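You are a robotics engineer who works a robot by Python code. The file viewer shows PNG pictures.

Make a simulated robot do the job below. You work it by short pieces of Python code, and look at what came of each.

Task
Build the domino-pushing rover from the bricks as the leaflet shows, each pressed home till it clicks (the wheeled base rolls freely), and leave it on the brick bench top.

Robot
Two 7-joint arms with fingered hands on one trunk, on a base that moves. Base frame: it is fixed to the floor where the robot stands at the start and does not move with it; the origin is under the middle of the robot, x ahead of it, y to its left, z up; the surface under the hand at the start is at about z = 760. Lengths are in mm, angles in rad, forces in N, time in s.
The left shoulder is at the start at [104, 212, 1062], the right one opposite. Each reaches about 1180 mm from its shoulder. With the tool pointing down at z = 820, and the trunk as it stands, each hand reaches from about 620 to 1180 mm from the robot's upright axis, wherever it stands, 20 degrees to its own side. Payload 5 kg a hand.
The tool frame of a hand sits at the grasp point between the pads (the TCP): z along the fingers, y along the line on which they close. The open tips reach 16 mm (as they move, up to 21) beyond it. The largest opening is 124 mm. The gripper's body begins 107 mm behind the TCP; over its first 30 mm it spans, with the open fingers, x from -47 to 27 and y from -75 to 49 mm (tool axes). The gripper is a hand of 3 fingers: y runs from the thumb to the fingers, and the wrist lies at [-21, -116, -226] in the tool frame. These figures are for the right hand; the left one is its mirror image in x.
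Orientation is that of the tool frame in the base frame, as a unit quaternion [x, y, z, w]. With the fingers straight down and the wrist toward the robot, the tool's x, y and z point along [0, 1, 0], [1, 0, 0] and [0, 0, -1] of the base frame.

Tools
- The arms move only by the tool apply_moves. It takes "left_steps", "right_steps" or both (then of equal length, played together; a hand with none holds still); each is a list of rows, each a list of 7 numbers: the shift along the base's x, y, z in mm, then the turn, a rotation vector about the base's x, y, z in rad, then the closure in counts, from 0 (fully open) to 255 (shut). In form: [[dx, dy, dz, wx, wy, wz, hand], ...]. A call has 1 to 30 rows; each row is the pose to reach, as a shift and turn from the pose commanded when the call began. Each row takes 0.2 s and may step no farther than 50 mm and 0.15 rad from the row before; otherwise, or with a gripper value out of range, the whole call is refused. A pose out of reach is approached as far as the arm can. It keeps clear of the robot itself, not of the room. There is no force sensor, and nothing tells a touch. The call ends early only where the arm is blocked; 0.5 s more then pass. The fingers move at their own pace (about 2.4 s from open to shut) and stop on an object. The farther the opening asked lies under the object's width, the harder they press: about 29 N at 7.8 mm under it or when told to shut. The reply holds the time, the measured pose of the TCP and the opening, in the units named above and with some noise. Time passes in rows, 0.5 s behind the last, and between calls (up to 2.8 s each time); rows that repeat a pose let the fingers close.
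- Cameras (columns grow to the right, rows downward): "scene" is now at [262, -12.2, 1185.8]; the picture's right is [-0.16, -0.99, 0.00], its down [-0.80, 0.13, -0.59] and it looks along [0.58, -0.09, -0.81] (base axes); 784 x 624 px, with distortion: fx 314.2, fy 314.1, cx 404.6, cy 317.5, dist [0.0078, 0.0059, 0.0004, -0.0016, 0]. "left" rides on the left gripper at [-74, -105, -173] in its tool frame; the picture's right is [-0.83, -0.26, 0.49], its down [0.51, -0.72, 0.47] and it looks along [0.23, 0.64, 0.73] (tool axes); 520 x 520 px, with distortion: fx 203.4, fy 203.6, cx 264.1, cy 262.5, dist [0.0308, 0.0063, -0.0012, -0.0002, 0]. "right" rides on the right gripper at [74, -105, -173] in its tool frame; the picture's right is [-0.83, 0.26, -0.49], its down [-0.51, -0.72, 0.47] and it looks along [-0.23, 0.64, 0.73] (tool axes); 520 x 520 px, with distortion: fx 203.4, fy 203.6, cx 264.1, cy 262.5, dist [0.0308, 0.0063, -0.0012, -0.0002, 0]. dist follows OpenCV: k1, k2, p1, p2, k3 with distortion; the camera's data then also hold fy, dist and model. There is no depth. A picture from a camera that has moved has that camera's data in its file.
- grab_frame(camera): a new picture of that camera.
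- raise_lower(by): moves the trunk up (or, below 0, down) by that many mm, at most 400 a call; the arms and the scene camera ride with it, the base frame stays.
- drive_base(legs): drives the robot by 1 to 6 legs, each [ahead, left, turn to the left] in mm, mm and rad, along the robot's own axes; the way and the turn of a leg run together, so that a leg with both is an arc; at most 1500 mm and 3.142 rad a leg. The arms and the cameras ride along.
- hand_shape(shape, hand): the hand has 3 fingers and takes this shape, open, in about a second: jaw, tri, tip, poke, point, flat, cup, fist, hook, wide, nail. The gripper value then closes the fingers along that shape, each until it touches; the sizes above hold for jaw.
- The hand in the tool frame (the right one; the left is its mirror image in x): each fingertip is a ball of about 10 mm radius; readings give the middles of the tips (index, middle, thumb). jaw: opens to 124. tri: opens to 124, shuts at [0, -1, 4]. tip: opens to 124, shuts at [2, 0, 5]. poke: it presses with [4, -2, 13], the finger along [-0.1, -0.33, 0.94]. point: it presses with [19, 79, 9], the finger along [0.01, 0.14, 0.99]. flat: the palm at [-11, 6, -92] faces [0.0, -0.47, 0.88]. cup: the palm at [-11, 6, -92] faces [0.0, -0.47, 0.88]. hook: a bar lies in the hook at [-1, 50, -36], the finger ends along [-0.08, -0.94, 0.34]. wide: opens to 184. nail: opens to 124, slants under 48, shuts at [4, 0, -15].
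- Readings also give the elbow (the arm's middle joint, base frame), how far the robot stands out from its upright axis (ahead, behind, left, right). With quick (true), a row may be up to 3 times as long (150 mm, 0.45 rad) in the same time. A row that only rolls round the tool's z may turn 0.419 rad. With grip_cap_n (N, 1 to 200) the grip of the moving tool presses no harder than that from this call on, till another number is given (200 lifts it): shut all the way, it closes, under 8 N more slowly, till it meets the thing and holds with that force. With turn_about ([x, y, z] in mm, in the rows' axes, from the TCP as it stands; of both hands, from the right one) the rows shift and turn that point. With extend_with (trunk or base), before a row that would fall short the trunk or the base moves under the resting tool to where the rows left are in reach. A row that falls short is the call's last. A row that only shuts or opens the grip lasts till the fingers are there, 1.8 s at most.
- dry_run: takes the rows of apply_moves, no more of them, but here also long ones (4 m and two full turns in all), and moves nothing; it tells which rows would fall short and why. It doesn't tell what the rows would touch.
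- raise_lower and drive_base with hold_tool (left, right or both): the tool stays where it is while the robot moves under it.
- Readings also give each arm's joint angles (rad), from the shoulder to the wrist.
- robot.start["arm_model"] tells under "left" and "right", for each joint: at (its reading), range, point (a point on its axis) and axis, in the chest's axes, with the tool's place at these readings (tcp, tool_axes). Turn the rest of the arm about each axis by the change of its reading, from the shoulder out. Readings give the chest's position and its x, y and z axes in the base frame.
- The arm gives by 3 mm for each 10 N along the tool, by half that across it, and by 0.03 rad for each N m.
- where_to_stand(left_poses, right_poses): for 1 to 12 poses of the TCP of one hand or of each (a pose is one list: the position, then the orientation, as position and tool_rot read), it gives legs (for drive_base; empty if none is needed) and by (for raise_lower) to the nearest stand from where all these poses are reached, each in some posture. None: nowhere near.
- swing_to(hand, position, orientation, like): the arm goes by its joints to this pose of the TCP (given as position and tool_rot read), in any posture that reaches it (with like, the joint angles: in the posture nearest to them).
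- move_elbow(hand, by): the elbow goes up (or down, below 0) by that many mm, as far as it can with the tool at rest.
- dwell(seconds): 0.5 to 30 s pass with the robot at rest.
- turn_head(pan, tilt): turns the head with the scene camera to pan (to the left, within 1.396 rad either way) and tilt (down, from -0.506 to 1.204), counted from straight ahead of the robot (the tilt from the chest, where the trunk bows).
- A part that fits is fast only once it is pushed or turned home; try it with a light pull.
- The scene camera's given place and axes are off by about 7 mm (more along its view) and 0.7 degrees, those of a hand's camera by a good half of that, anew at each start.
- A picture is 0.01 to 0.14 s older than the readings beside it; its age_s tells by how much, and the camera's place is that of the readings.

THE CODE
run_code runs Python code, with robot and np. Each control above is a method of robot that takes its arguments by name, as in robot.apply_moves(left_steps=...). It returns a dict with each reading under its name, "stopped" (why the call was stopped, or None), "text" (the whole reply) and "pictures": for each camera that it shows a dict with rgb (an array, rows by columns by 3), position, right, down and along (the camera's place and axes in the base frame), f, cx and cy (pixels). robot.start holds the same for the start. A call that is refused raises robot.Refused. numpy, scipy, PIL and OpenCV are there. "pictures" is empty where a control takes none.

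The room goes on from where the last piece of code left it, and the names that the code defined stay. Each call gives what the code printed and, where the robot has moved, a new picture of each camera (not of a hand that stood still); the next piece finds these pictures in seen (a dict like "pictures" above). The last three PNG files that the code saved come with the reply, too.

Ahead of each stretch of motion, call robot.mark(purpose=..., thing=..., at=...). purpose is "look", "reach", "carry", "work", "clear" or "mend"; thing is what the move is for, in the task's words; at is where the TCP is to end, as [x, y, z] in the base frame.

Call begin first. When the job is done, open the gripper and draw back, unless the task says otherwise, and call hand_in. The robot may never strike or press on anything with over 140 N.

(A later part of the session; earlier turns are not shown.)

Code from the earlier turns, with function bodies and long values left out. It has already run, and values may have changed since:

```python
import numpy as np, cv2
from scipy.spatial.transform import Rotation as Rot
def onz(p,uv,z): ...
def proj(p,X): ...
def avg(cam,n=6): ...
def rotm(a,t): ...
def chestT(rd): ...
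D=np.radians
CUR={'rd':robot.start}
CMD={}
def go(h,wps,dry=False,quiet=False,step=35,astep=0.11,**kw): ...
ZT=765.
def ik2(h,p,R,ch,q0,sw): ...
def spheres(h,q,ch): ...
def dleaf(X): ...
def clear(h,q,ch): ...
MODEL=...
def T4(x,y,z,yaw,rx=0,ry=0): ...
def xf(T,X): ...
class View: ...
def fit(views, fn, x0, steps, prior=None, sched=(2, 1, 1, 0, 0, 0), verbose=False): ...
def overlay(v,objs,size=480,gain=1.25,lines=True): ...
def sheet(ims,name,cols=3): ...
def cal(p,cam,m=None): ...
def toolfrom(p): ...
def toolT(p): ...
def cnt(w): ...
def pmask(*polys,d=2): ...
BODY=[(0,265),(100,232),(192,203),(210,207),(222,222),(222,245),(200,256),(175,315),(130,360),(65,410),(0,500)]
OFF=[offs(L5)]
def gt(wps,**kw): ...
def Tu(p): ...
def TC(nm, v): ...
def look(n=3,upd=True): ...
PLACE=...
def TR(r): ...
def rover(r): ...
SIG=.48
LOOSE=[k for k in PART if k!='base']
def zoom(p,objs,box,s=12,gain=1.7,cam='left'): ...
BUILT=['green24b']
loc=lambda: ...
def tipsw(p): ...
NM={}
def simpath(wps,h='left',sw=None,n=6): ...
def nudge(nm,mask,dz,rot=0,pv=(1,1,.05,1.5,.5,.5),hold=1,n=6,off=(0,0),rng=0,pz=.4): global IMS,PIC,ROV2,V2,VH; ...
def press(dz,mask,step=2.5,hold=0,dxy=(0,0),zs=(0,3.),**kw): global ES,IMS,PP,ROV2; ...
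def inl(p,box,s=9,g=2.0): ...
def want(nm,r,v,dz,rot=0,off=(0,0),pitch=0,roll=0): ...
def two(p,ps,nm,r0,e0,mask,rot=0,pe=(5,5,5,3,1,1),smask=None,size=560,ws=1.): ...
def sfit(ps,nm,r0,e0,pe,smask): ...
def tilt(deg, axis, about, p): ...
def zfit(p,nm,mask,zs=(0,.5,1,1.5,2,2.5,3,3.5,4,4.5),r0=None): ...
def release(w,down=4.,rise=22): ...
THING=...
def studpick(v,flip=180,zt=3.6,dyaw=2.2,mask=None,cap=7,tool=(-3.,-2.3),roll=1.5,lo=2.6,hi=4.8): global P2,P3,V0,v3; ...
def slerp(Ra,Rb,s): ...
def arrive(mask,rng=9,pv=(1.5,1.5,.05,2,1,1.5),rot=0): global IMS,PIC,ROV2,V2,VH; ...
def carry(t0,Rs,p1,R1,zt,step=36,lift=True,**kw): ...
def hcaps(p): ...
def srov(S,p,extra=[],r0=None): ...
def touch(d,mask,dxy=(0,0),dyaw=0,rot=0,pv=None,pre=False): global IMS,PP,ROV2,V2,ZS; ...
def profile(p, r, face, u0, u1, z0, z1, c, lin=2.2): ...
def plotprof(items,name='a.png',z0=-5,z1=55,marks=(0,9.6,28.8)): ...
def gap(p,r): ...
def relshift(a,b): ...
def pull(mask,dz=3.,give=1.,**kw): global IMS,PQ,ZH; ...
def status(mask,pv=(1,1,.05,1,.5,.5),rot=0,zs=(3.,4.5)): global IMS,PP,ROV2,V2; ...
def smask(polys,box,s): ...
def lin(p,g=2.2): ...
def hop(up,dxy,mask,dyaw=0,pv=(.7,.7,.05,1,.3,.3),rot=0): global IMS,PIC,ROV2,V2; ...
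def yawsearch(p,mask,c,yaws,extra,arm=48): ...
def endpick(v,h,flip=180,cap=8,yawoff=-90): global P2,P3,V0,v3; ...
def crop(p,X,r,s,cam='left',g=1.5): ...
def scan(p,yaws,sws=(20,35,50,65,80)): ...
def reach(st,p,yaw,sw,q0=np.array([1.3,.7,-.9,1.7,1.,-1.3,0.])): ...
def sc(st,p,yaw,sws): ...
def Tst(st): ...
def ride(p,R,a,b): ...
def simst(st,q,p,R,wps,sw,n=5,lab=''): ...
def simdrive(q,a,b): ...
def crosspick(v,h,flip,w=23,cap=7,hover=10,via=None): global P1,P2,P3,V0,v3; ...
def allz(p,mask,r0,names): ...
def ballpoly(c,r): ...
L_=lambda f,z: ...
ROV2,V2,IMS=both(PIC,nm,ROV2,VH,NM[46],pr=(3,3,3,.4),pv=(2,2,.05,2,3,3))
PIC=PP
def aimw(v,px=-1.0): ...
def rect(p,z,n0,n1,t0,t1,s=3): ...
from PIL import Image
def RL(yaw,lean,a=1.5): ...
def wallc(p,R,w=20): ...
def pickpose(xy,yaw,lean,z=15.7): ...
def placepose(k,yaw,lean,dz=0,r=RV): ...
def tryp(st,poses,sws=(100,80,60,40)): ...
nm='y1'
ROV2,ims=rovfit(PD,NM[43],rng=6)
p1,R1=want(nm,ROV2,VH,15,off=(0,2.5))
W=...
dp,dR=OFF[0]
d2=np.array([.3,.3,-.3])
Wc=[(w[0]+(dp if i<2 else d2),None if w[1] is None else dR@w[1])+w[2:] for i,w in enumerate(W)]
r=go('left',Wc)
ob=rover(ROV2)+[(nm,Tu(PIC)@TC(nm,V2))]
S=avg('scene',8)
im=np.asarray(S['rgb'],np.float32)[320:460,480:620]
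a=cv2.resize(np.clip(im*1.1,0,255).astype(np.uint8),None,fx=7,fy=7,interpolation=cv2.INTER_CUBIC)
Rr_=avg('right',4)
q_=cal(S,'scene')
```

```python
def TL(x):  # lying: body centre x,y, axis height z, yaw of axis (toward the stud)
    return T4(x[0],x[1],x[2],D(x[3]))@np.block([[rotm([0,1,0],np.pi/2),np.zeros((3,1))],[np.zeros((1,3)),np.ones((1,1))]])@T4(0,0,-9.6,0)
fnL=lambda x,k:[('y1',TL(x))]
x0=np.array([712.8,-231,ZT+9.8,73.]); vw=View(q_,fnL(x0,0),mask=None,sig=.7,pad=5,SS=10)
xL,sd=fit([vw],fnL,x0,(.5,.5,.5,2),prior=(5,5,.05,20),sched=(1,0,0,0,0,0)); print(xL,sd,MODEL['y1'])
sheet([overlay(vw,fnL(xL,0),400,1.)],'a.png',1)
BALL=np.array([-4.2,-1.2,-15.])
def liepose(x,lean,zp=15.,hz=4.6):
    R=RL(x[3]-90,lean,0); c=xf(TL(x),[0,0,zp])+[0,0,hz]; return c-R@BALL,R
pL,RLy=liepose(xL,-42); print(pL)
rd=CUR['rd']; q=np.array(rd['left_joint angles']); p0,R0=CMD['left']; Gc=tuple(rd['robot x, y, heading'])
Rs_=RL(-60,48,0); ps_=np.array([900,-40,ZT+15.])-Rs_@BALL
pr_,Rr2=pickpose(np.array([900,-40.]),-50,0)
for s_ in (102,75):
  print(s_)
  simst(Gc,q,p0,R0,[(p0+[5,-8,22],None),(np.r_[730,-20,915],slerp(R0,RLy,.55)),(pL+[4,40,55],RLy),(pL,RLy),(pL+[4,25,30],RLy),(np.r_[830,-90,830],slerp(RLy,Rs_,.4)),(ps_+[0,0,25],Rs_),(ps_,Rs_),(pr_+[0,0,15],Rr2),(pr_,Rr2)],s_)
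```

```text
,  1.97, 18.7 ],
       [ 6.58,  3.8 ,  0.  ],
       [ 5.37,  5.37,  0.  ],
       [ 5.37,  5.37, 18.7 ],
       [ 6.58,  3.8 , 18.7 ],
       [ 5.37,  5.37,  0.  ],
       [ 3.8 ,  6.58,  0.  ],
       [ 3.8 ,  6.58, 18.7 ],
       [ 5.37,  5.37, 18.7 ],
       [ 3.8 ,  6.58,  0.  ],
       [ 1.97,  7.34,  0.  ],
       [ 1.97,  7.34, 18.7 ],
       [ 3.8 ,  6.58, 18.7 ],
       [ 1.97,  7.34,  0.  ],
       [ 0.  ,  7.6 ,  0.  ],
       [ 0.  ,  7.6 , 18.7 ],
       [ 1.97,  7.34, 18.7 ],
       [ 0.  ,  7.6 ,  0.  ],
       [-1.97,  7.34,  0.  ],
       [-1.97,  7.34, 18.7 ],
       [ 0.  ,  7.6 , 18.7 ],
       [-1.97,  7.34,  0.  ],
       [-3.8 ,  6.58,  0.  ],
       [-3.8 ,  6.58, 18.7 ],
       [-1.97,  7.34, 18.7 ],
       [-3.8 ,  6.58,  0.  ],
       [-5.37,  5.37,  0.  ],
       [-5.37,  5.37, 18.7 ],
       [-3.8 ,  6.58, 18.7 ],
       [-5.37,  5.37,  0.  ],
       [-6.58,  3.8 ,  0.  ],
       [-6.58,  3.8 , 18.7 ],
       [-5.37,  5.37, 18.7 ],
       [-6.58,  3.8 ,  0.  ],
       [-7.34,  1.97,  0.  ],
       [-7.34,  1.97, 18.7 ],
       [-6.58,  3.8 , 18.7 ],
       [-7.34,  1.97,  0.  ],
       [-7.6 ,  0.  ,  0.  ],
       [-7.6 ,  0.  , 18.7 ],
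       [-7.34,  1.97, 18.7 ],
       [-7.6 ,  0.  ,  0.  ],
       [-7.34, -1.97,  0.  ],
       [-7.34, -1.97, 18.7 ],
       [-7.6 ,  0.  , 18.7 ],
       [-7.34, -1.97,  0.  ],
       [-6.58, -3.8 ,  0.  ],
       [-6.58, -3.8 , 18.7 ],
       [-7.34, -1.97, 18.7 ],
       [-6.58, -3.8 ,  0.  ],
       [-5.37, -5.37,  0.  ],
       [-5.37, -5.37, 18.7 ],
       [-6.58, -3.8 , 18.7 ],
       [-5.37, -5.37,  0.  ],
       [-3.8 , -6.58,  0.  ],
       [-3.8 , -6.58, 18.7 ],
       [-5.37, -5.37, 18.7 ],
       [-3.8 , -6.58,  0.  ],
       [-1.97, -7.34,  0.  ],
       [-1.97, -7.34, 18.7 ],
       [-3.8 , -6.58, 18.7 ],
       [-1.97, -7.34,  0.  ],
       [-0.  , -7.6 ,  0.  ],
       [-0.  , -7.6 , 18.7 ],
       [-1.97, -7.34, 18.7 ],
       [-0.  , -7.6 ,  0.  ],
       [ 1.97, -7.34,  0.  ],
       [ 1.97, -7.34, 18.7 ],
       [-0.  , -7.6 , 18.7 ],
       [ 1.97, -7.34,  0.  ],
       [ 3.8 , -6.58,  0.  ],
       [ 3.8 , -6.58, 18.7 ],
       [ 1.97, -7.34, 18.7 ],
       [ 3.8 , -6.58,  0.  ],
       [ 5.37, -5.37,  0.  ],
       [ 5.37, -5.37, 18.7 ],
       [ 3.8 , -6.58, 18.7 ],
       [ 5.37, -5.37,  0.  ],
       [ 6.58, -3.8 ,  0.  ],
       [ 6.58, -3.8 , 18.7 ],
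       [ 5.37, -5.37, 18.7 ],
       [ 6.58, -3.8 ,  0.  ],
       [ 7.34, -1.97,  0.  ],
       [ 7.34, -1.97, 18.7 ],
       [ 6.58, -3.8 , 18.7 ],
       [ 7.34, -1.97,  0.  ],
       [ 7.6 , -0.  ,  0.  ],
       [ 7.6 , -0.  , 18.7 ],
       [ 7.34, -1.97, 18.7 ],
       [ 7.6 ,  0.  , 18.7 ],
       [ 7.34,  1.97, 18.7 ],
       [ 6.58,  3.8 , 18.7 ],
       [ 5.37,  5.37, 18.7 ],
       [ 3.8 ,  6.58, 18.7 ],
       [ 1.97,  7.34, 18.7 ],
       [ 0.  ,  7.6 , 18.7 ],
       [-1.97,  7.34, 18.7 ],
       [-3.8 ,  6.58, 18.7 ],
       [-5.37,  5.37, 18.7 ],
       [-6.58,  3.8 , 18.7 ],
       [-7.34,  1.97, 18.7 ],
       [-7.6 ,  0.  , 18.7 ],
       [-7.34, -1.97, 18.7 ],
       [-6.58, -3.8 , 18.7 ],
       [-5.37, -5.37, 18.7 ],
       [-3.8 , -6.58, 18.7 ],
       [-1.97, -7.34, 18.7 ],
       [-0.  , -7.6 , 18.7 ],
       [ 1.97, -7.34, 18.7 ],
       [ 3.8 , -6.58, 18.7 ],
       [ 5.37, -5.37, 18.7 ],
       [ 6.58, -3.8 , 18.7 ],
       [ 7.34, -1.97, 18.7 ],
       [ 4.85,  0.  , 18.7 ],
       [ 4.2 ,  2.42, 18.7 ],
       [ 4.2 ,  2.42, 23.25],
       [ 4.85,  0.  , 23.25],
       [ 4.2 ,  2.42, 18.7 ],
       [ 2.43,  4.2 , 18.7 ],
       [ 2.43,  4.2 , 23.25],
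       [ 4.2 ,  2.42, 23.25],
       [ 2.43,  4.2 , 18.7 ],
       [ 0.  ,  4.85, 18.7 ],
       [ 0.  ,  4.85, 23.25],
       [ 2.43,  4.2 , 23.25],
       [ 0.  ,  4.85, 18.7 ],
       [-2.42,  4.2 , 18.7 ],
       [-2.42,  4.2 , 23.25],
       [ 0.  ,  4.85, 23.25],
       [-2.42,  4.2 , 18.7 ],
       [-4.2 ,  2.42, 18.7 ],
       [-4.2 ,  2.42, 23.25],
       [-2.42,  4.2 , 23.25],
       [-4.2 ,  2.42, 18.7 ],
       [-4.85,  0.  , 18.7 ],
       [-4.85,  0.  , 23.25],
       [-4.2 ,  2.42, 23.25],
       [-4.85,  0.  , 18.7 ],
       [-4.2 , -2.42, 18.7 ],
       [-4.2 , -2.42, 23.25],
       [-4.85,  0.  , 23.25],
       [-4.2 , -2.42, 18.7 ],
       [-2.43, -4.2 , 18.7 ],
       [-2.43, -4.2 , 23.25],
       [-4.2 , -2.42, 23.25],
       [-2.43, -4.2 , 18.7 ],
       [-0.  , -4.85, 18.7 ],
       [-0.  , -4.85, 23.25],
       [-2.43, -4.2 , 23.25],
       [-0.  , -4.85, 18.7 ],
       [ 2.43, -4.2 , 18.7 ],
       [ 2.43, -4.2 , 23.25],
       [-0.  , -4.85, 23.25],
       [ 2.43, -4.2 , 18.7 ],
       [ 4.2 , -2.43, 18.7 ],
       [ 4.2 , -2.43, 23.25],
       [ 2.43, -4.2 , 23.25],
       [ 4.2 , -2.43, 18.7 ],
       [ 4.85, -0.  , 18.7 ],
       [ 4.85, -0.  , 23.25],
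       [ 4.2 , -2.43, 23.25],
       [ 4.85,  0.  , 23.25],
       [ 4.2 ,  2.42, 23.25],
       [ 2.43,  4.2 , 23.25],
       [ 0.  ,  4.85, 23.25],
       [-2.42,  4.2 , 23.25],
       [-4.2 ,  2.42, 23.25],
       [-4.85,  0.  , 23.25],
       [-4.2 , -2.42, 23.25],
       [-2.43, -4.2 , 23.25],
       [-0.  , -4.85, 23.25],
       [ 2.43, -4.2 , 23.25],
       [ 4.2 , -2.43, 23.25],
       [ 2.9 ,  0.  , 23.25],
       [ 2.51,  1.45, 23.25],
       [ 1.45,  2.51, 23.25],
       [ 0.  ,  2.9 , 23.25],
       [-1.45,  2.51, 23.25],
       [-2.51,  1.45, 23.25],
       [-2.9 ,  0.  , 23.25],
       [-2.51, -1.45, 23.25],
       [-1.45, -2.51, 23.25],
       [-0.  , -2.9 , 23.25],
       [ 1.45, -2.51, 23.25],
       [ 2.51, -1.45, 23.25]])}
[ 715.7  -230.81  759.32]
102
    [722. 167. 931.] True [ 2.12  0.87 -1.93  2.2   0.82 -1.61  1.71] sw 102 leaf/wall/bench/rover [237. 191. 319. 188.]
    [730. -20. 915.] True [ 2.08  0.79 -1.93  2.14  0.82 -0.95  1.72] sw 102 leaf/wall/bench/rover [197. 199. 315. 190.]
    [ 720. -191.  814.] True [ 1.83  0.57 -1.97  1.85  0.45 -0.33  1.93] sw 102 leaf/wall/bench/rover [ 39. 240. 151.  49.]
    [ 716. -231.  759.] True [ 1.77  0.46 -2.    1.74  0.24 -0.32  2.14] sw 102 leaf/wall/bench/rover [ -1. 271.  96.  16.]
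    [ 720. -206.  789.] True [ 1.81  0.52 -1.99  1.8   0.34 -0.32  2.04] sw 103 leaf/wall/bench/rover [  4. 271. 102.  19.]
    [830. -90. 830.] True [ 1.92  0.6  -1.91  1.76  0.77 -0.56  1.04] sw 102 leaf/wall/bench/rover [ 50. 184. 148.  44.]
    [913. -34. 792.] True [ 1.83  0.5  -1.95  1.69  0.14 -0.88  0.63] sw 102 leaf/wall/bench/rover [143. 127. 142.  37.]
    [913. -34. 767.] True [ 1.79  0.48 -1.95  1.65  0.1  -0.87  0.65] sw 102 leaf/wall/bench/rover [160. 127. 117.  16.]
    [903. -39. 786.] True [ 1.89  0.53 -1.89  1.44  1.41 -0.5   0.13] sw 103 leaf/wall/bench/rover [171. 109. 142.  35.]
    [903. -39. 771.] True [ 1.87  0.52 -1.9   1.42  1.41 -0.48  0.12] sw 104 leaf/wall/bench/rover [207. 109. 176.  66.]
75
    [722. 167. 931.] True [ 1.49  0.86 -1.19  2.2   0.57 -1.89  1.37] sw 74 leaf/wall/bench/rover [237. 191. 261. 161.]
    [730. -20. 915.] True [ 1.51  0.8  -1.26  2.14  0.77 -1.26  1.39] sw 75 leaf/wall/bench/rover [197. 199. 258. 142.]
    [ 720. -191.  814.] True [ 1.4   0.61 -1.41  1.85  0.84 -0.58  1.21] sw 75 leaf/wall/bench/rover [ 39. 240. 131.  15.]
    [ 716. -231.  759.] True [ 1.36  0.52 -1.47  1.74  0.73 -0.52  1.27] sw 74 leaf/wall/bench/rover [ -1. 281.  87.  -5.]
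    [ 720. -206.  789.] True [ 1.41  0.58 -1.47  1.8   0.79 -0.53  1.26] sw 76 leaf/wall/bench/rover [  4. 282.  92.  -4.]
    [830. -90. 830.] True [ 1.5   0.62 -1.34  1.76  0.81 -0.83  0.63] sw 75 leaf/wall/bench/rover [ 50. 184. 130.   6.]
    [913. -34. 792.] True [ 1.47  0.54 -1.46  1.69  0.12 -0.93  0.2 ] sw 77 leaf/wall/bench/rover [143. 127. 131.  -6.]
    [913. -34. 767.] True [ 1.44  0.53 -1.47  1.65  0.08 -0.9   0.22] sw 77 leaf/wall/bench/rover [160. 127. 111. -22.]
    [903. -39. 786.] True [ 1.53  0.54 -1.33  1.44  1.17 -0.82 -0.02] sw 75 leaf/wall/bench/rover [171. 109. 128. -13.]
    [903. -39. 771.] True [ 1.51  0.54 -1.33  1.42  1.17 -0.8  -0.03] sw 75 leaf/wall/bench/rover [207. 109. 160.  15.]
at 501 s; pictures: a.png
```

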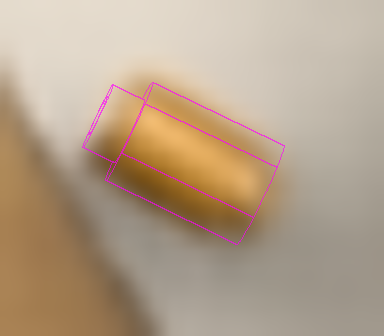

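```python
print(xL,sd)
def persph(q,ch):
    s=spheres('left',q,ch); X=xf(np.linalg.inv(TR(ROV2)),s[:,:3]); d=np.full(len(s),1e9)
    for n in ['base']+BUILT:
        m=MODEL[n]; c=np.array(PLACE[n]) if n!='base' else np.zeros(3); hw=np.array([m['nx']*8,m['ny']*8+(14 if n=='base' else 0)])
        lo=np.r_[c[:2]-hw,c[2]-(20 if n=='base' else 0)]; hi=np.r_[c[:2]+hw,c[2]+m['h']+4]
        d=np.minimum(d,np.linalg.norm(X-np.clip(X,lo,hi),axis=1)-s[:,3])
    return d,s
ch=chestT(rd)
def ev(lab,p,R,q0):
    for s_ in (105,90):
        qq,ok=ik2('left',p,R,ch,np.array(q0),s_); d,s=persph(qq,ch); dl=np.array([dleaf(s[i:i+1]) if False else 0 for i in range(1)])
        print(lab,s_,ok,np.round(qq,2),'rover',np.round(d.min()),'sph',d.argmin(),'leaf/wall/bench',np.round(clear('left',qq,ch)),'hand zmin',np.round((s[15:,2]-s[15:,3]).min()-ZT))
for lean in (-30,-35,-42,-48):
    p_,R_=liepose(xL,lean); ev('pick %d'%lean,p_,R_,[1.77,.46,-2,1.74,.24,-.32,2.14])
for xy,yaw in (((900,-40),-60),((900,-40),-30),((880,-60),0),((900,-100),-30),((920,-100),-45),((850,-40),0),((700,-60),0),((600,-60),-10),((620,-70),-30)):
    R_=RL(yaw,50,0); ev('set %s %d'%(xy,yaw),np.r_[xy,ZT+15.]-R_@BALL,R_,[1.79,.48,-1.95,1.65,.1,-.87,.65])
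```

```text
[ 715.11 -228.97  768.68   69.36] [0.29 0.36 0.05 2.26]
pick -30 105 True [ 1.84  0.4  -2.06  1.78  0.39 -0.52  1.97] rover 56.0 sph 6 leaf/wall/bench [  2. 282. 126.] hand zmin 62.0
pick -30 90 True [ 1.64  0.47 -1.79  1.78  0.53 -0.61  1.62] rover 32.0 sph 6 leaf/wall/bench [  2. 297. 126.] hand zmin 62.0
pick -35 105 True [ 1.84  0.42 -2.08  1.77  0.28 -0.42  2.12] rover 44.0 sph 6 leaf/wall/bench [  1. 282. 114.] hand zmin 55.0
pick -35 90 True [ 1.62  0.49 -1.79  1.77  0.53 -0.52  1.64] rover 19.0 sph 6 leaf/wall/bench [  1. 293. 114.] hand zmin 55.0
pick -42 105 True [ 1.79  0.45 -2.05  1.74  0.13 -0.31  2.27] rover 21.0 sph 6 leaf/wall/bench [ -1. 277.  96.] hand zmin 45.0
pick -42 90 True [ 1.59  0.51 -1.78  1.74  0.52 -0.38  1.69] rover 2.0 sph 6 leaf/wall/bench [ -1. 288.  96.] hand zmin 45.0
pick -48 105 True [ 1.75  0.47 -2.04  1.71 -0.11 -0.22  2.53] rover 3.0 sph 6 leaf/wall/bench [ -2. 274.  78.] hand zmin 36.0
pick -48 90 True [ 1.58  0.52 -1.8   1.71  0.47 -0.26  1.79] rover -11.0 sph 6 leaf/wall/bench [ -2. 284.  78.] hand zmin 36.0
set (900, -40) -60 105 True [ 1.81  0.47 -2.01  1.65  0.05 -0.89  0.72] rover 20.0 sph 6 leaf/wall/bench [158. 127. 112.] hand zmin 38.0
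set (900, -40) -60 90 True [ 1.61  0.52 -1.73  1.65  0.04 -0.9   0.46] rover -6.0 sph 6 leaf/wall/bench [158. 127. 112.] hand zmin 38.0
set (900, -40) -30 105 True [ 1.81  0.28 -2.02  1.52  0.3  -1.35  0.92] rover 71.0 sph 6 leaf/wall/bench [ 76. 109. 112.] hand zmin 38.0
set (900, -40) -30 90 True [ 1.65  0.33 -1.78  1.52  0.16 -1.39  0.74] rover 48.0 sph 6 leaf/wall/bench [ 76. 109. 112.] hand zmin 38.0
set (880, -60) 0 105 True [ 1.8   0.06 -2.02  1.26  0.63 -1.68  1.14] rover 118.0 sph 6 leaf/wall/bench [ -3. 115. 112.] hand zmin 38.0
set (880, -60) 0 90 True [ 1.66  0.11 -1.79  1.26  0.4  -1.76  1.  ] rover 96.0 sph 6 leaf/wall/bench [ -3. 115. 112.] hand zmin 38.0
set (900, -100) -30 105 True [ 1.8   0.17 -2.    1.44  0.33 -1.38  0.92] rover 95.0 sph 6 leaf/wall/bench [ 23. 127. 112.] hand zmin 38.0
set (900, -100) -30 90 True [ 1.66  0.21 -1.8   1.44  0.19 -1.42  0.76] rover 72.0 sph 6 leaf/wall/bench [ 23. 127. 112.] hand zmin 38.0
set (920, -100) -45 105 True [ 1.82  0.25 -2.02  1.48  0.22 -1.13  0.82] rover 79.0 sph 6 leaf/wall/bench [ 66. 116. 112.] hand zmin 38.0
set (920, -100) -45 90 True [ 1.65  0.3  -1.78  1.48  0.12 -1.16  0.62] rover 55.0 sph 6 leaf/wall/bench [ 66. 116. 112.] hand zmin 38.0
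set (850, -40) 0 105 True [ 1.81  0.12 -2.02  1.39  0.61 -1.73  1.19] rover 103.0 sph 10 leaf/wall/bench [ 14. 137. 112.] hand zmin 38.0
set (850, -40) 0 90 True [ 1.66  0.18 -1.8   1.39  0.39 -1.82  1.04] rover 81.0 sph 6 leaf/wall/bench [ 14. 137. 112.] hand zmin 38.0
set (700, -60) 0 105 True [ 1.84  0.1  -2.11  1.72  0.72 -1.95  1.48] rover 70.0 sph 10 leaf/wall/bench [ 28. 286. 112.] hand zmin 38.0
set (700, -60) 0 90 True [ 1.81  0.12 -2.07  1.72  0.68 -1.97  1.45] rover 70.0 sph 10 leaf/wall/bench [ 28. 286. 112.] hand zmin 38.0
set (600, -60) -10 105 True [ 1.9   0.04 -2.26  1.98  0.75 -1.97  1.66] rover 81.0 sph 9 leaf/wall/bench [ 99. 304. 112.] hand zmin 38.0
set (600, -60) -10 90 True [ 1.9   0.04 -2.26  1.98  0.75 -1.97  1.66] rover 81.0 sph 9 leaf/wall/bench [ 99. 304. 112.] hand zmin 38.0
set (620, -70) -30 105 True [ 1.84  0.16 -2.23  2.07  0.35 -1.88  1.33] rover 98.0 sph 10 leaf/wall/bench [101. 293. 112.] hand zmin 38.0
set (620, -70) -30 90 True [ 1.64  0.28 -2.03  2.07  0.14 -1.94  1.09] rover 98.0 sph 10 leaf/wall/bench [101. 311. 112.] hand zmin 38.0
at 501 s; pictures: none, as the robot has not moved
```

```python
LOOSE.append('y1')
pL,RLy=liepose(xL,-35,15.,5.0); p0,R0=CMD['left']
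W=[(p0+[5,-8,22],None,cnt(28),20),(np.r_[730,-20,915],slerp(R0,RLy,.55),None,36),(pL+[6,42,62],RLy,None,32),(pL+[1,6,24],RLy,None,16)]
simpath(W)
r=go('left',W+[(pL,RLy,None)],dry=True); print(r['text'][:60])
if 'every row is in reach' in r['text'][:60]:
    robot.mark(purpose='mend',thing=THING['y1'],at=[float(x) for x in pL])
    r=go('left',W); print(r['stopped'])
    P1=look(8)
    ims=zoom(P1,fnL(xL,0),(235,265,315,345),s=7,gain=1.3); sheet(ims,'a.png',2)
```

```text
sim [721.68 166.96 931.03] True [ 2.11  0.87 -1.93  2.2   0.81 -1.6   1.71] sw 102 leaf/wall/bench/rover [237. 191. 318. 187.]
  sim [730. -20. 915.] True [ 2.07  0.77 -1.92  2.14  0.81 -1.03  1.7 ] sw 102 leaf/wall/bench/rover [188. 198. 319. 199.]
  sim [ 722.32 -187.17  820.98] True [ 1.85  0.56 -1.95  1.88  0.56 -0.46  1.78] sw 101 leaf/wall/bench/rover [ 43. 241. 177.  70.]
  sim [ 717.32 -223.17  782.98] True [ 1.82  0.46 -2.    1.81  0.42 -0.45  1.94] sw 102 leaf/wall/bench/rover [  7. 275. 139.  50.]
19 every row is in reach
left fingertips at the last pose, as now bent (base frame): [[724.0, -228.0, 775.0], [733.0, -180.0, 810.0], [711.0, -219.0, 775.0]]
every row is in reach
left fingertips at the last pose, as n
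left t 505.0 pos [ 718.4 -220.8  782.7] err [ 1.08  2.37 -0.28] yaw -20.7 rerr(deg) [ 0.32  0.15 -0.1 ] w 28.7 q [ 1.64  0.52 -1.76  1.8   0.6  -0.54  1.59] elb [548.5, 364.8, 1091.3] tips [[-4.4, 24.8, -14.0], [12.7, -4.4, -57.7], [-3.4, -25.4, -16.0]]
None
  true [ 718.83 -220.55  782.32] yaw -20.74 tilt [-11.74 -30.47] cmd-true [-1.51 -2.62  0.66]
at 505 s; pictures: scene, left, a.png
```

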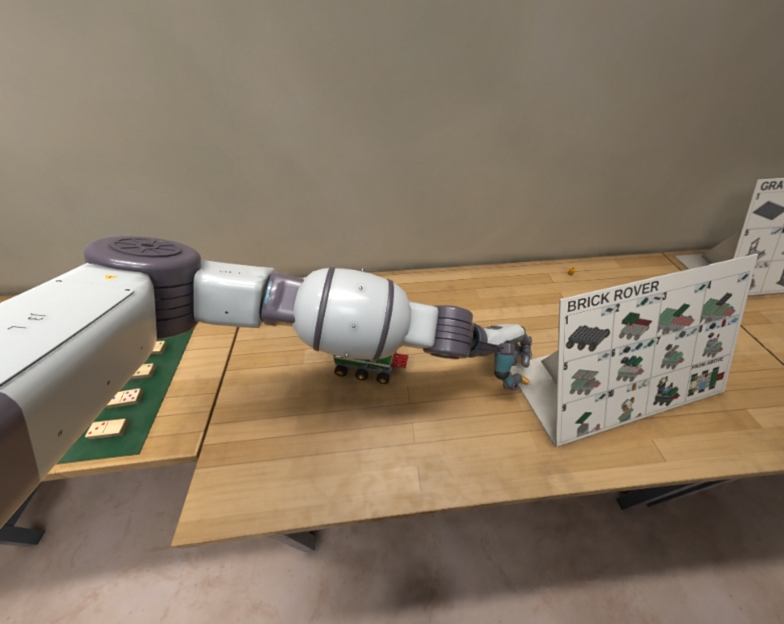

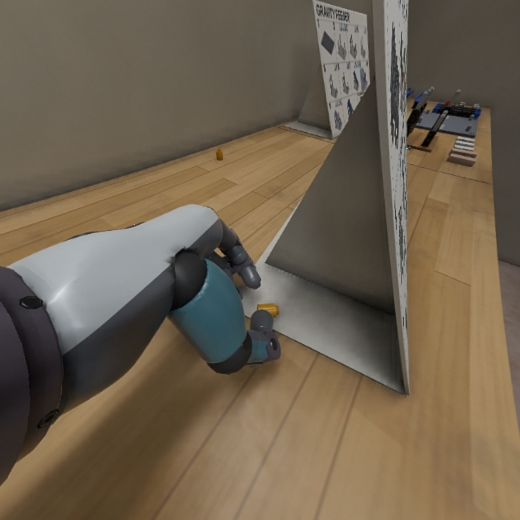

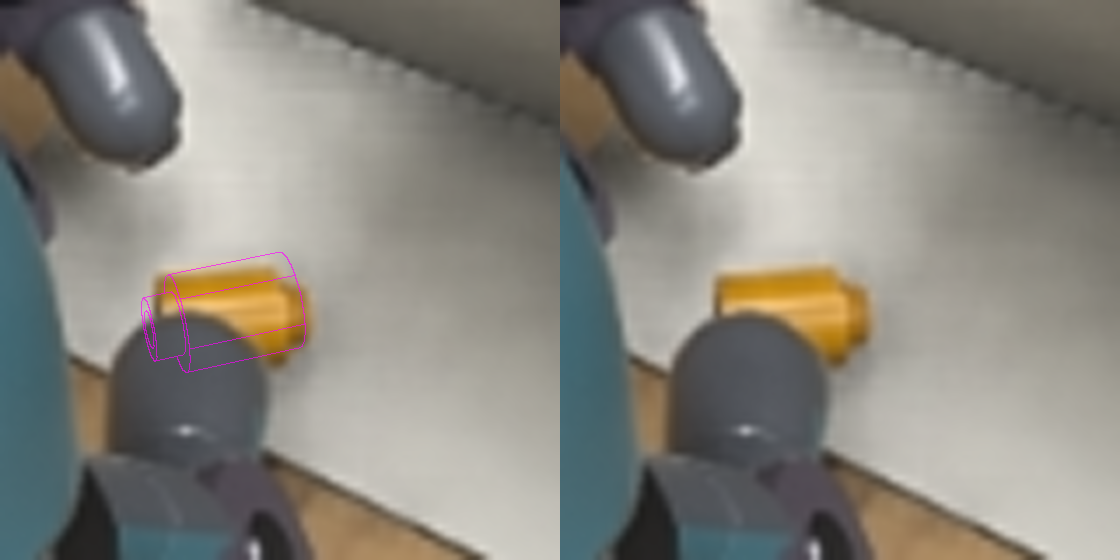

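```python
qL=cal(P1,'left')
x0=np.array([715,-229.5,ZT+9.6,258.]); vw=View(qL,fnL(x0,0),mask=NM[30]&NM[25],sig=SIG,pad=6,SS=8)
xL,sd=fit([vw],fnL,x0,(.4,.4,.4,1.5),prior=(6,6,.05,20),sched=(2,1,1,0,0,0,0)); print(xL,sd)
im=np.asarray(P1['rgb'],np.float32)[325:405,285:425]; a=cv2.resize(np.clip(im*1.3,0,255).astype(np.uint8),None,fx=8,fy=8,interpolation=cv2.INTER_CUBIC)
Image.fromarray(a).save('b.png')
sheet([overlay(vw,fnL(xL,0),500,1.2)],'a.png',1)
print(xf(np.linalg.inv(T4(xL[0],xL[1],xL[2],D(xL[3]))),tipsw(P1)))
```

```text
[ 713.57 -226.48  768.48  259.13] [0.35 0.23 0.05 2.52]
[[ -6.86  29.29  27.76]
 [-17.39 -19.83  29.03]]
at 505 s; pictures: b.png, a.png
```

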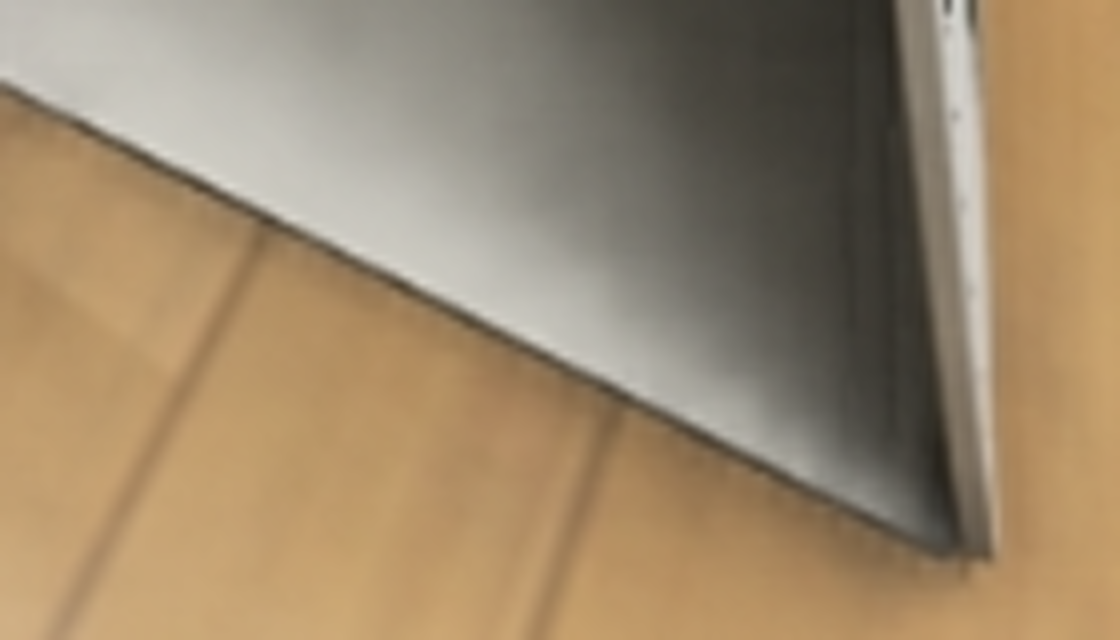

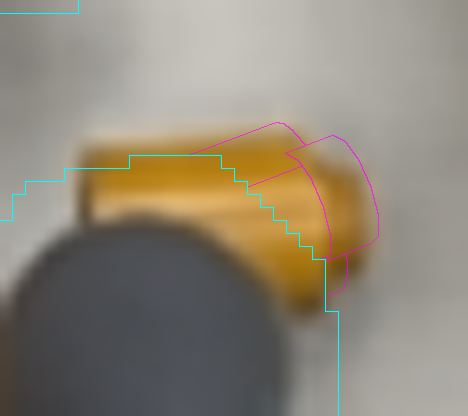

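```python
def circ(c,r):
    M=np.zeros((520,520),np.uint8); cv2.circle(M,(int(round(c[0]*8)),int(round(c[1]*8))),int(r*8),1,-1,cv2.LINE_8,3); return M
def tipmask(p,pad=1.6):
    q=cal(p,'left'); T=toolT(p); t=np.array(p['rd']['left_fingertips'],float); M=pmask(BODY).astype(np.uint8)
    for i,dl,r0,r1 in ((0,[0,25,-12],9.3,10.5),(2,[1,-24,-5],10.2,13.5)):
        for s in np.linspace(0,1,12):
            X=xf(T,t[i]+np.array(dl)*s); uv=proj(q,X[None])[0]; M|=circ(uv,(r0+(r1-r0)*s)*q['f']/((X-q['position'])@q['along'])+pad)
    return M
M=tipmask(P1)
im=np.clip(np.asarray(P1['rgb'],np.float32)[245:365,215:315]*1.2,0,255).astype(np.uint8); a=cv2.resize(im,None,fx=7,fy=7,interpolation=cv2.INTER_CUBIC)
mm=cv2.resize(M[245:365,215:315],None,fx=7,fy=7,interpolation=cv2.INTER_NEAREST); e=cv2.morphologyEx(mm,cv2.MORPH_GRADIENT,np.ones((2,2),np.uint8))>0; a[e]=(0,255,255); Image.fromarray(a).save('b.png')
x0=np.array([713.,-229.5,ZT+9.6,245.]); vw=View(qL,fnL(x0,0),mask=M,sig=SIG,pad=6,SS=8)
xL,sd=fit([vw],fnL,x0,(.4,.4,.4,1.5),prior=(6,6,.05,20),sched=(2,1,1,0,0,0,0)); print(xL,sd)
sheet([overlay(vw,fnL(xL,0),500,1.2)],'a.png',1)
print(xf(np.linalg.inv(T4(xL[0],xL[1],xL[2],D(xL[3]))),tipsw(P1)))
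```

```text
[ 714.93 -226.36  768.48  241.84] [0.09 0.11 0.05 0.56]
[[-14.5   24.77  27.76]
 [ -9.96 -25.25  29.03]]
at 505 s; pictures: b.png, a.png
```

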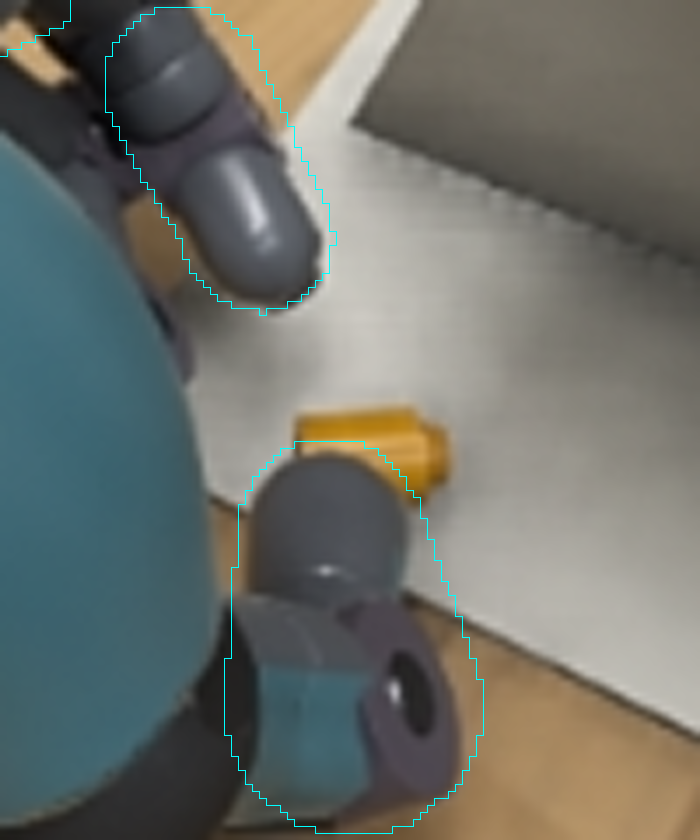

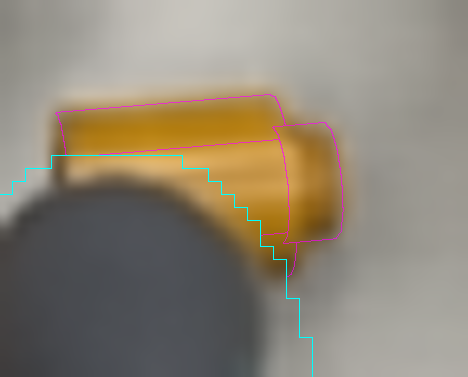

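```python
print(onz(qL,np.array([[285,335.3],[403,394.]]),ZT+2))
BALL=np.array([-4.1,-1.0,-15.])
def liepose2(x,lean,zp,hz,dyaw=1.5,a=0):   # stud toward tool -x
    R=RL(x[3]-270+dyaw,lean,a); c=xf(TL(x),[0,0,zp])+[0,0,hz]; return c-R@BALL,R
pL,RLy=liepose2(xL,-25,9.,6.0); t0=toolfrom(P1)[0]; print(t0,pL)
W=[(np.r_[pL[:2],pL[2]+11],RLy,None,10),(pL,RLy,None,5)]
simpath([(w[0],w[1]) for w in W])
r=gt(W); print(r['stopped'])
P2=look(8); M=tipmask(P2); qL=cal(P2,'left')
vw=View(qL,fnL(xL,0),mask=M,sig=SIG,pad=6,SS=8)
xL2,sd=fit([vw],fnL,xL,(.4,.4,.4,1.5),prior=(6,6,.05,5),sched=(2,1,1,0,0,0,0)); print(xL2,sd)
print(xf(np.linalg.inv(T4(xL2[0],xL2[1],xL2[2],D(xL2[3]))),tipsw(P2)))
sheet(zoom(P2,fnL(xL2,0),(235,265,305,345),s=7,gain=1.3),'a.png',2)
```

```text
[[ 683.11 -228.91  760.88]
 [ 582.22 -283.5   760.88]]
[ 718.83 -220.55  782.32] [ 714.93 -228.63  759.15]
  sim [ 714.93 -228.63  770.15] True [ 1.66  0.46 -1.77  1.79  0.67 -0.65  1.4 ] sw 89 leaf/wall/bench/rover [ -2. 289. 141.  33.]
  sim [ 714.93 -228.63  759.15] True [ 1.65  0.46 -1.78  1.77  0.65 -0.64  1.4 ] sw 89 leaf/wall/bench/rover [ -2. 292. 138.  40.]
left t 506.2 pos [ 714.9 -230.7  760.2] err [1.47 0.55 0.39] yaw -26.3 rerr(deg) [ 0.18 -0.23  0.28] w 28.7 q [ 1.7   0.44 -1.85  1.77  0.61 -0.61  1.5 ] elb [568.5, 329.5, 1110.1] tips [[-4.4, 24.8, -14.0], [12.7, -4.4, -57.7], [-3.4, -25.4, -16.0]]
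None
  true [ 714.78 -230.43  759.69] yaw -26.37 tilt [-10.49 -21.84] cmd-true [-1.36 -0.82  0.11]
[ 715.23 -227.02  768.47  242.83] [0.11 0.12 0.05 0.69]
[[  0.96  25.84   5.91]
 [ -0.09 -24.39   7.01]]
at 506 s; pictures: scene, left, a.png
```

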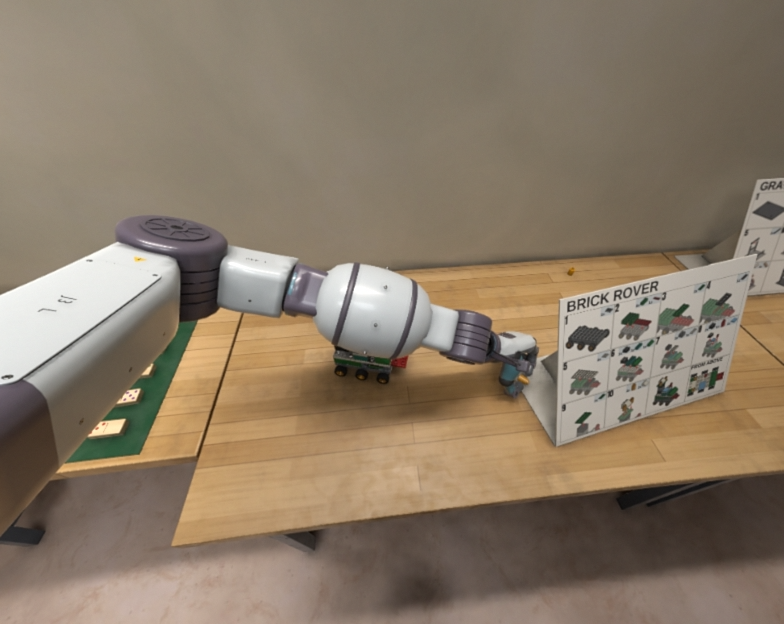

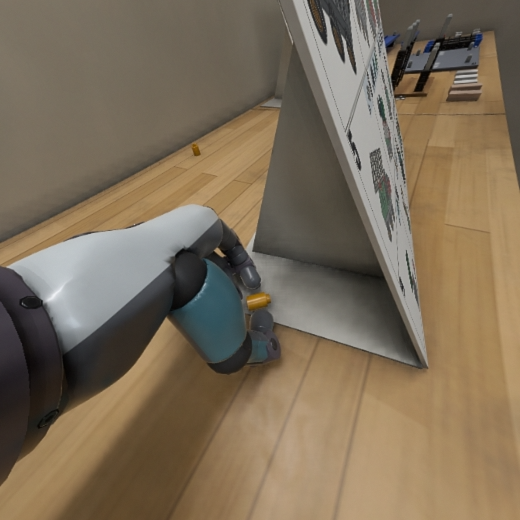

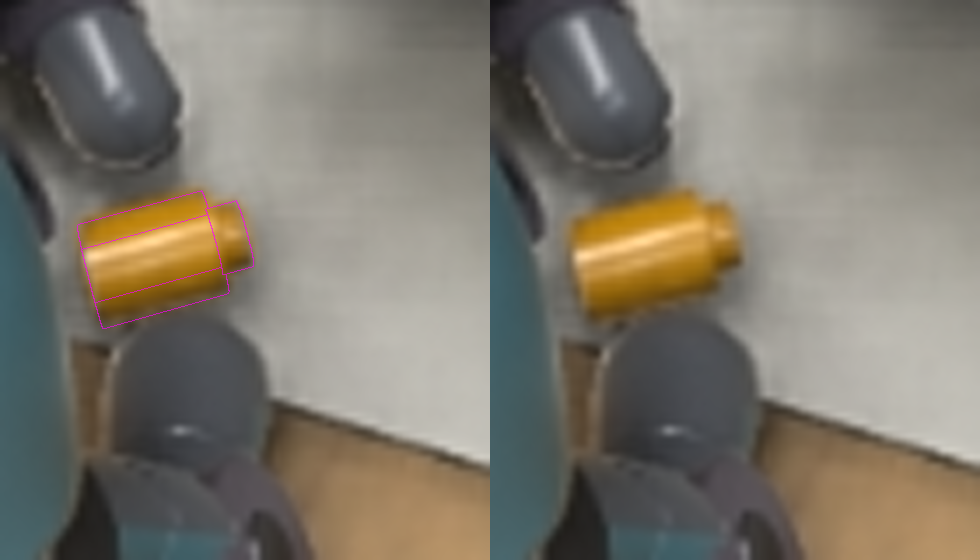

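```python
p0,R0=CMD['left']
r=go('left',[(p0+[0,0,-1.1],None,None),(None,None,255),(None,None,None),(None,None,None)],grip_cap_n=4.5)
P3=look(6); M=tipmask(P3); qL=cal(P3,'left')
vw=View(qL,fnL(xL2,0),mask=M,sig=SIG,pad=6,SS=8)
xL3,sd=fit([vw],fnL,xL2,(.4,.4,.4,1.5),prior=(3,3,.05,5),sched=(1,1,0,0,0,0)); print(xL3,sd)
print(xf(np.linalg.inv(T4(xL3[0],xL3[1],xL3[2],D(xL3[3]))),tipsw(P3)))
sheet(zoom(P3,fnL(xL3,0),(235,265,305,345),s=7,gain=1.3),'a.png',2)
```

```text
left t 508.4 pos [ 714.8 -230.4  759.8] err [1.37 0.85 1.09] yaw -26.3 rerr(deg) [ 0.12 -0.14  0.27] w 7.0 q [ 1.7   0.44 -1.85  1.77  0.61 -0.61  1.5 ] elb [568.5, 329.5, 1110.1] tips [[-6.6, 10.6, -14.3], [13.1, -3.7, -65.1], [-3.4, -20.7, -17.0]]
  true [ 714.87 -230.02  759.19] yaw -26.34 tilt [-10.52 -21.87] cmd-true [-1.45 -1.23 -0.49]
[ 713.29 -226.17  768.47  237.95] [0.27 0.23 0.05 1.6 ]
[[  1.3   13.84   6.53]
 [  0.39 -17.71   7.45]]
at 508 s; pictures: scene, left, a.png
```

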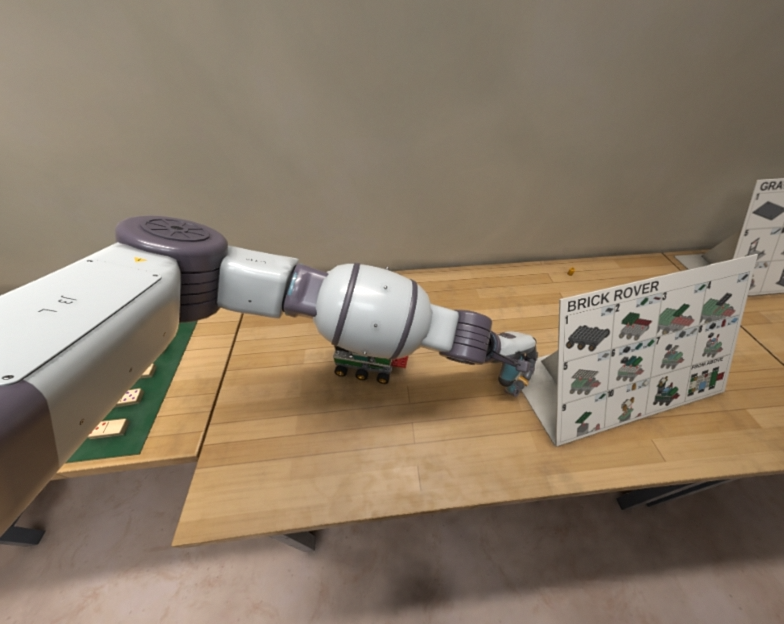

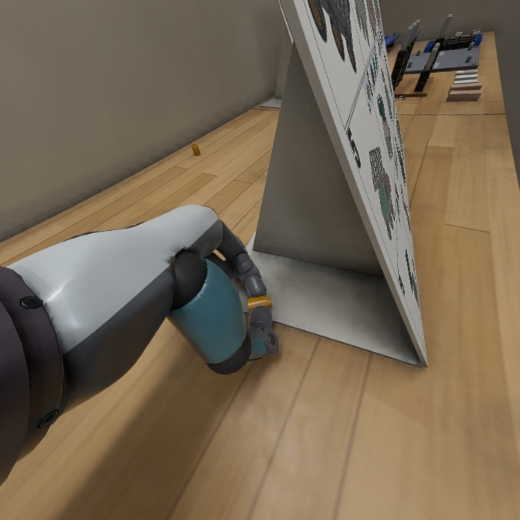

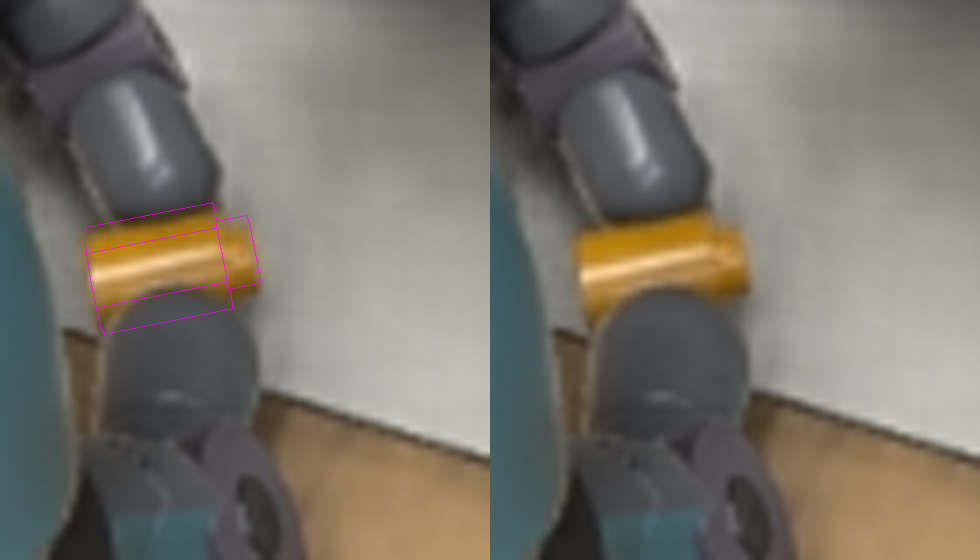

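```python
p0,R0=CMD['left']
r=go('left',[(p0+[0,0,4],None,None),(p0+[0,2,11],None,None),(p0+[0,5,19],None,None)])
P4=look(6); M=tipmask(P4,1.0); qL=cal(P4,'left')
Tin=np.linalg.inv(toolT(P3))@TL(xL3)
def fnH(x,k,p=None,T0=None): 
    E=np.eye(4); E[:3,:3]=Rot.from_rotvec(np.radians([0,x[3],x[4]])).as_matrix(); c=xf(Tin,[0,0,9.6]); E[:3,3]=c+x[:3]-E[:3,:3]@c
    return [('y1',toolT(P4)@E@Tin)]
vw=View(qL,fnH(np.zeros(5),0),mask=M,sig=SIG,pad=6,SS=8)
xh,sd=fit([vw],fnH,np.zeros(5),(.4,.4,.4,1.5,1.5),prior=(2,2,2,8,8),sched=(1,1,0,0,0,0)); print(xh,sd)
print(xf(np.linalg.inv(fnH(xh,0)[0][1]),tipsw(P4)))
sheet(zoom(P4,fnH(xh,0),(235,265,305,345),s=7,gain=1.3),'a.png',2)
```

```text
left t 509.4 pos [ 715.  -225.9  778.7] err [1.57 0.35 0.99] yaw -26.3 rerr(deg) [-0.01 -0.19  0.26] w 7.0 q [ 1.74  0.46 -1.86  1.81  0.63 -0.62  1.5 ] elb [572.7, 337.9, 1124.8] tips [[-6.8, 10.1, -13.2], [11.8, -3.3, -67.4], [-3.4, -20.7, -17.0]]
  true [ 714.72 -225.43  778.65] yaw -26.36 tilt [-10.46 -21.92] cmd-true [-1.3  -0.82 -0.94]
[ 0.93 -0.74  1.35  0.42 -0.71] [0.38 0.57 0.84 2.41 1.74]
[[ -7.33  14.09  11.89]
 [ -8.97 -17.02   9.93]]
at 509 s; pictures: scene, left, a.png
```

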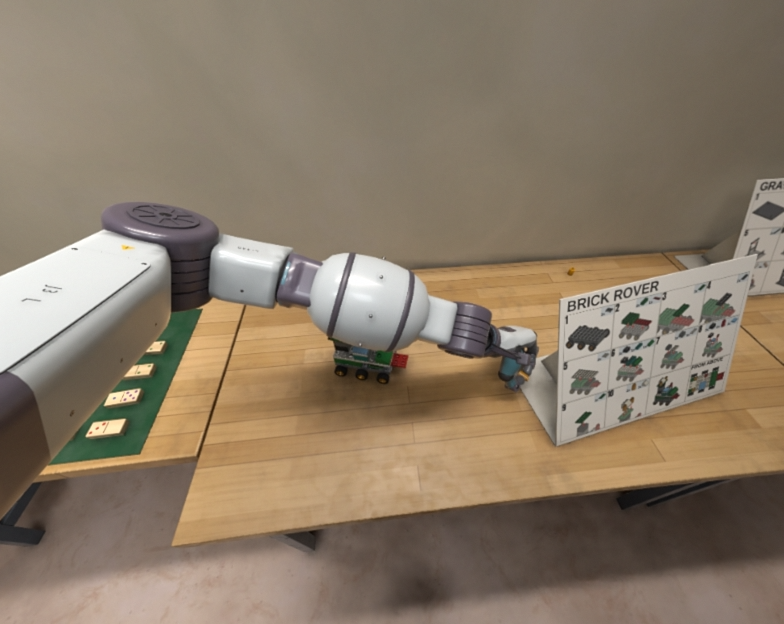

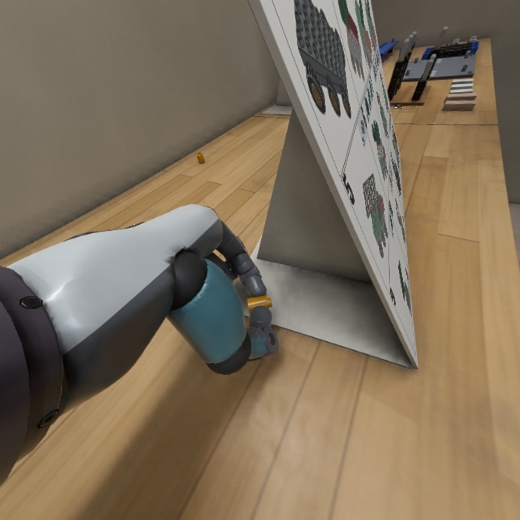

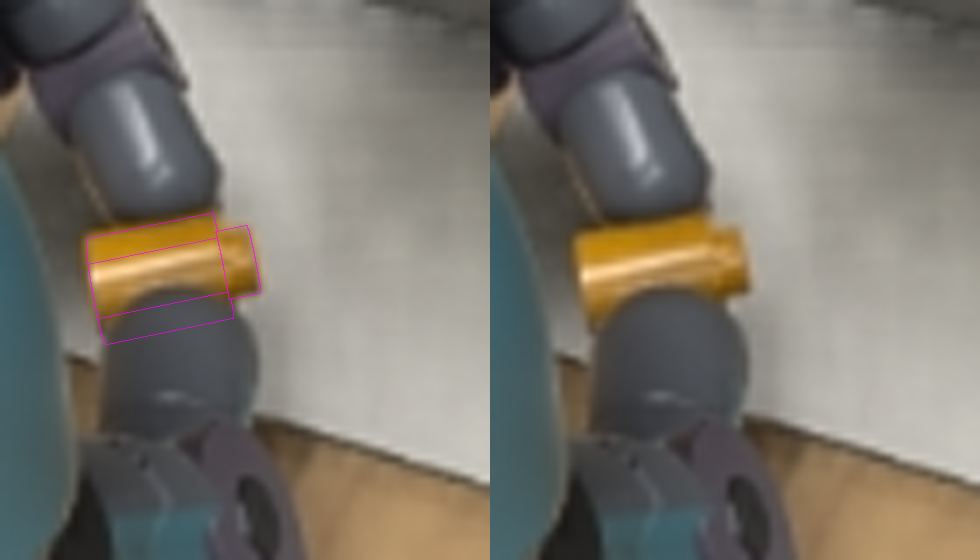

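```python
rd=CUR['rd']; ch=chestT(rd); qn=np.array(rd['left_joint angles'])
def room(p,R,sws=(88,104)):
    out=[]
    for s_ in sws:
        qq,ok=ik2('left',p,R,ch,qn,s_)
        if not ok: return -99
        d,s=persph(qq,ch); c=clear('left',qq,ch); out.append(min(d.min(),c[0],c[1]+15))
    return min(out)
res_=[]
for x_ in (600,660,780,830,870,900):
  for y_ in (-140,-100,-60,-20):
    for yaw in (-25,-40,-55):
        c=np.array([x_,y_,ZT+13.]); v_=[]
        for lean in (-25,48):
            R=RL(yaw,lean,0); v_.append(room(c-R@BALL,R))
        best=max((room(c-RL(y2_,-42,0)@BALL,RL(y2_,-42,0)),y2_) for y2_ in (yaw,yaw+15,yaw+30))
        res_.append((min(v_+[best[0]]),x_,y_,yaw,np.round(v_),np.round(best)))
res_.sort(key=lambda t:-t[0])
for t in res_[:16]: print(t)
```

```text
(np.float64(53.64898811498006), 600, -100, -25, array([72., 76.]), array([54.,  5.]))
(np.float64(51.44720327812739), 600, -100, -40, array([62., 75.]), array([ 51., -10.]))
(np.float64(39.26570906878058), 600, -140, -55, array([39., 44.]), array([ 61., -25.]))
(np.float64(37.30195386758351), 600, -100, -55, array([48., 81.]), array([ 37., -25.]))
(np.float64(36.81818280786439), 600, -140, -25, array([79., 37.]), array([91.,  5.]))
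(np.float64(36.54556670704656), 600, -140, -40, array([61., 37.]), array([ 77., -10.]))
(np.float64(33.790153344742976), 900, -140, -55, array([47., 55.]), array([ 34., -55.]))
(np.float64(31.096997148536843), 660, -140, -40, array([31., 39.]), array([ 50., -10.]))
(np.float64(31.010316695664173), 660, -100, -25, array([51., 57.]), array([31.,  5.]))
(np.float64(26.12734252810442), 900, -20, -25, array([68., 40.]), array([ 26., -10.]))
(np.float64(24.10307070350776), 600, -60, -25, array([39., 93.]), array([ 24., -10.]))
(np.float64(24.10307070350776), 600, -60, -40, array([36., 97.]), array([ 24., -10.]))
(np.float64(23.455504640752835), 870, -140, -55, array([29., 51.]), array([ 23., -55.]))
(np.float64(22.71273034652056), 660, -140, -55, array([63., 36.]), array([ 23., -25.]))
(np.float64(21.670922235495368), 900, -100, -55, array([36., 30.]), array([ 22., -55.]))
(np.float64(20.712259019306984), 660, -100, -40, array([39., 75.]), array([ 21., -10.]))
at 509 s; pictures: none, as the robot has not moved
```

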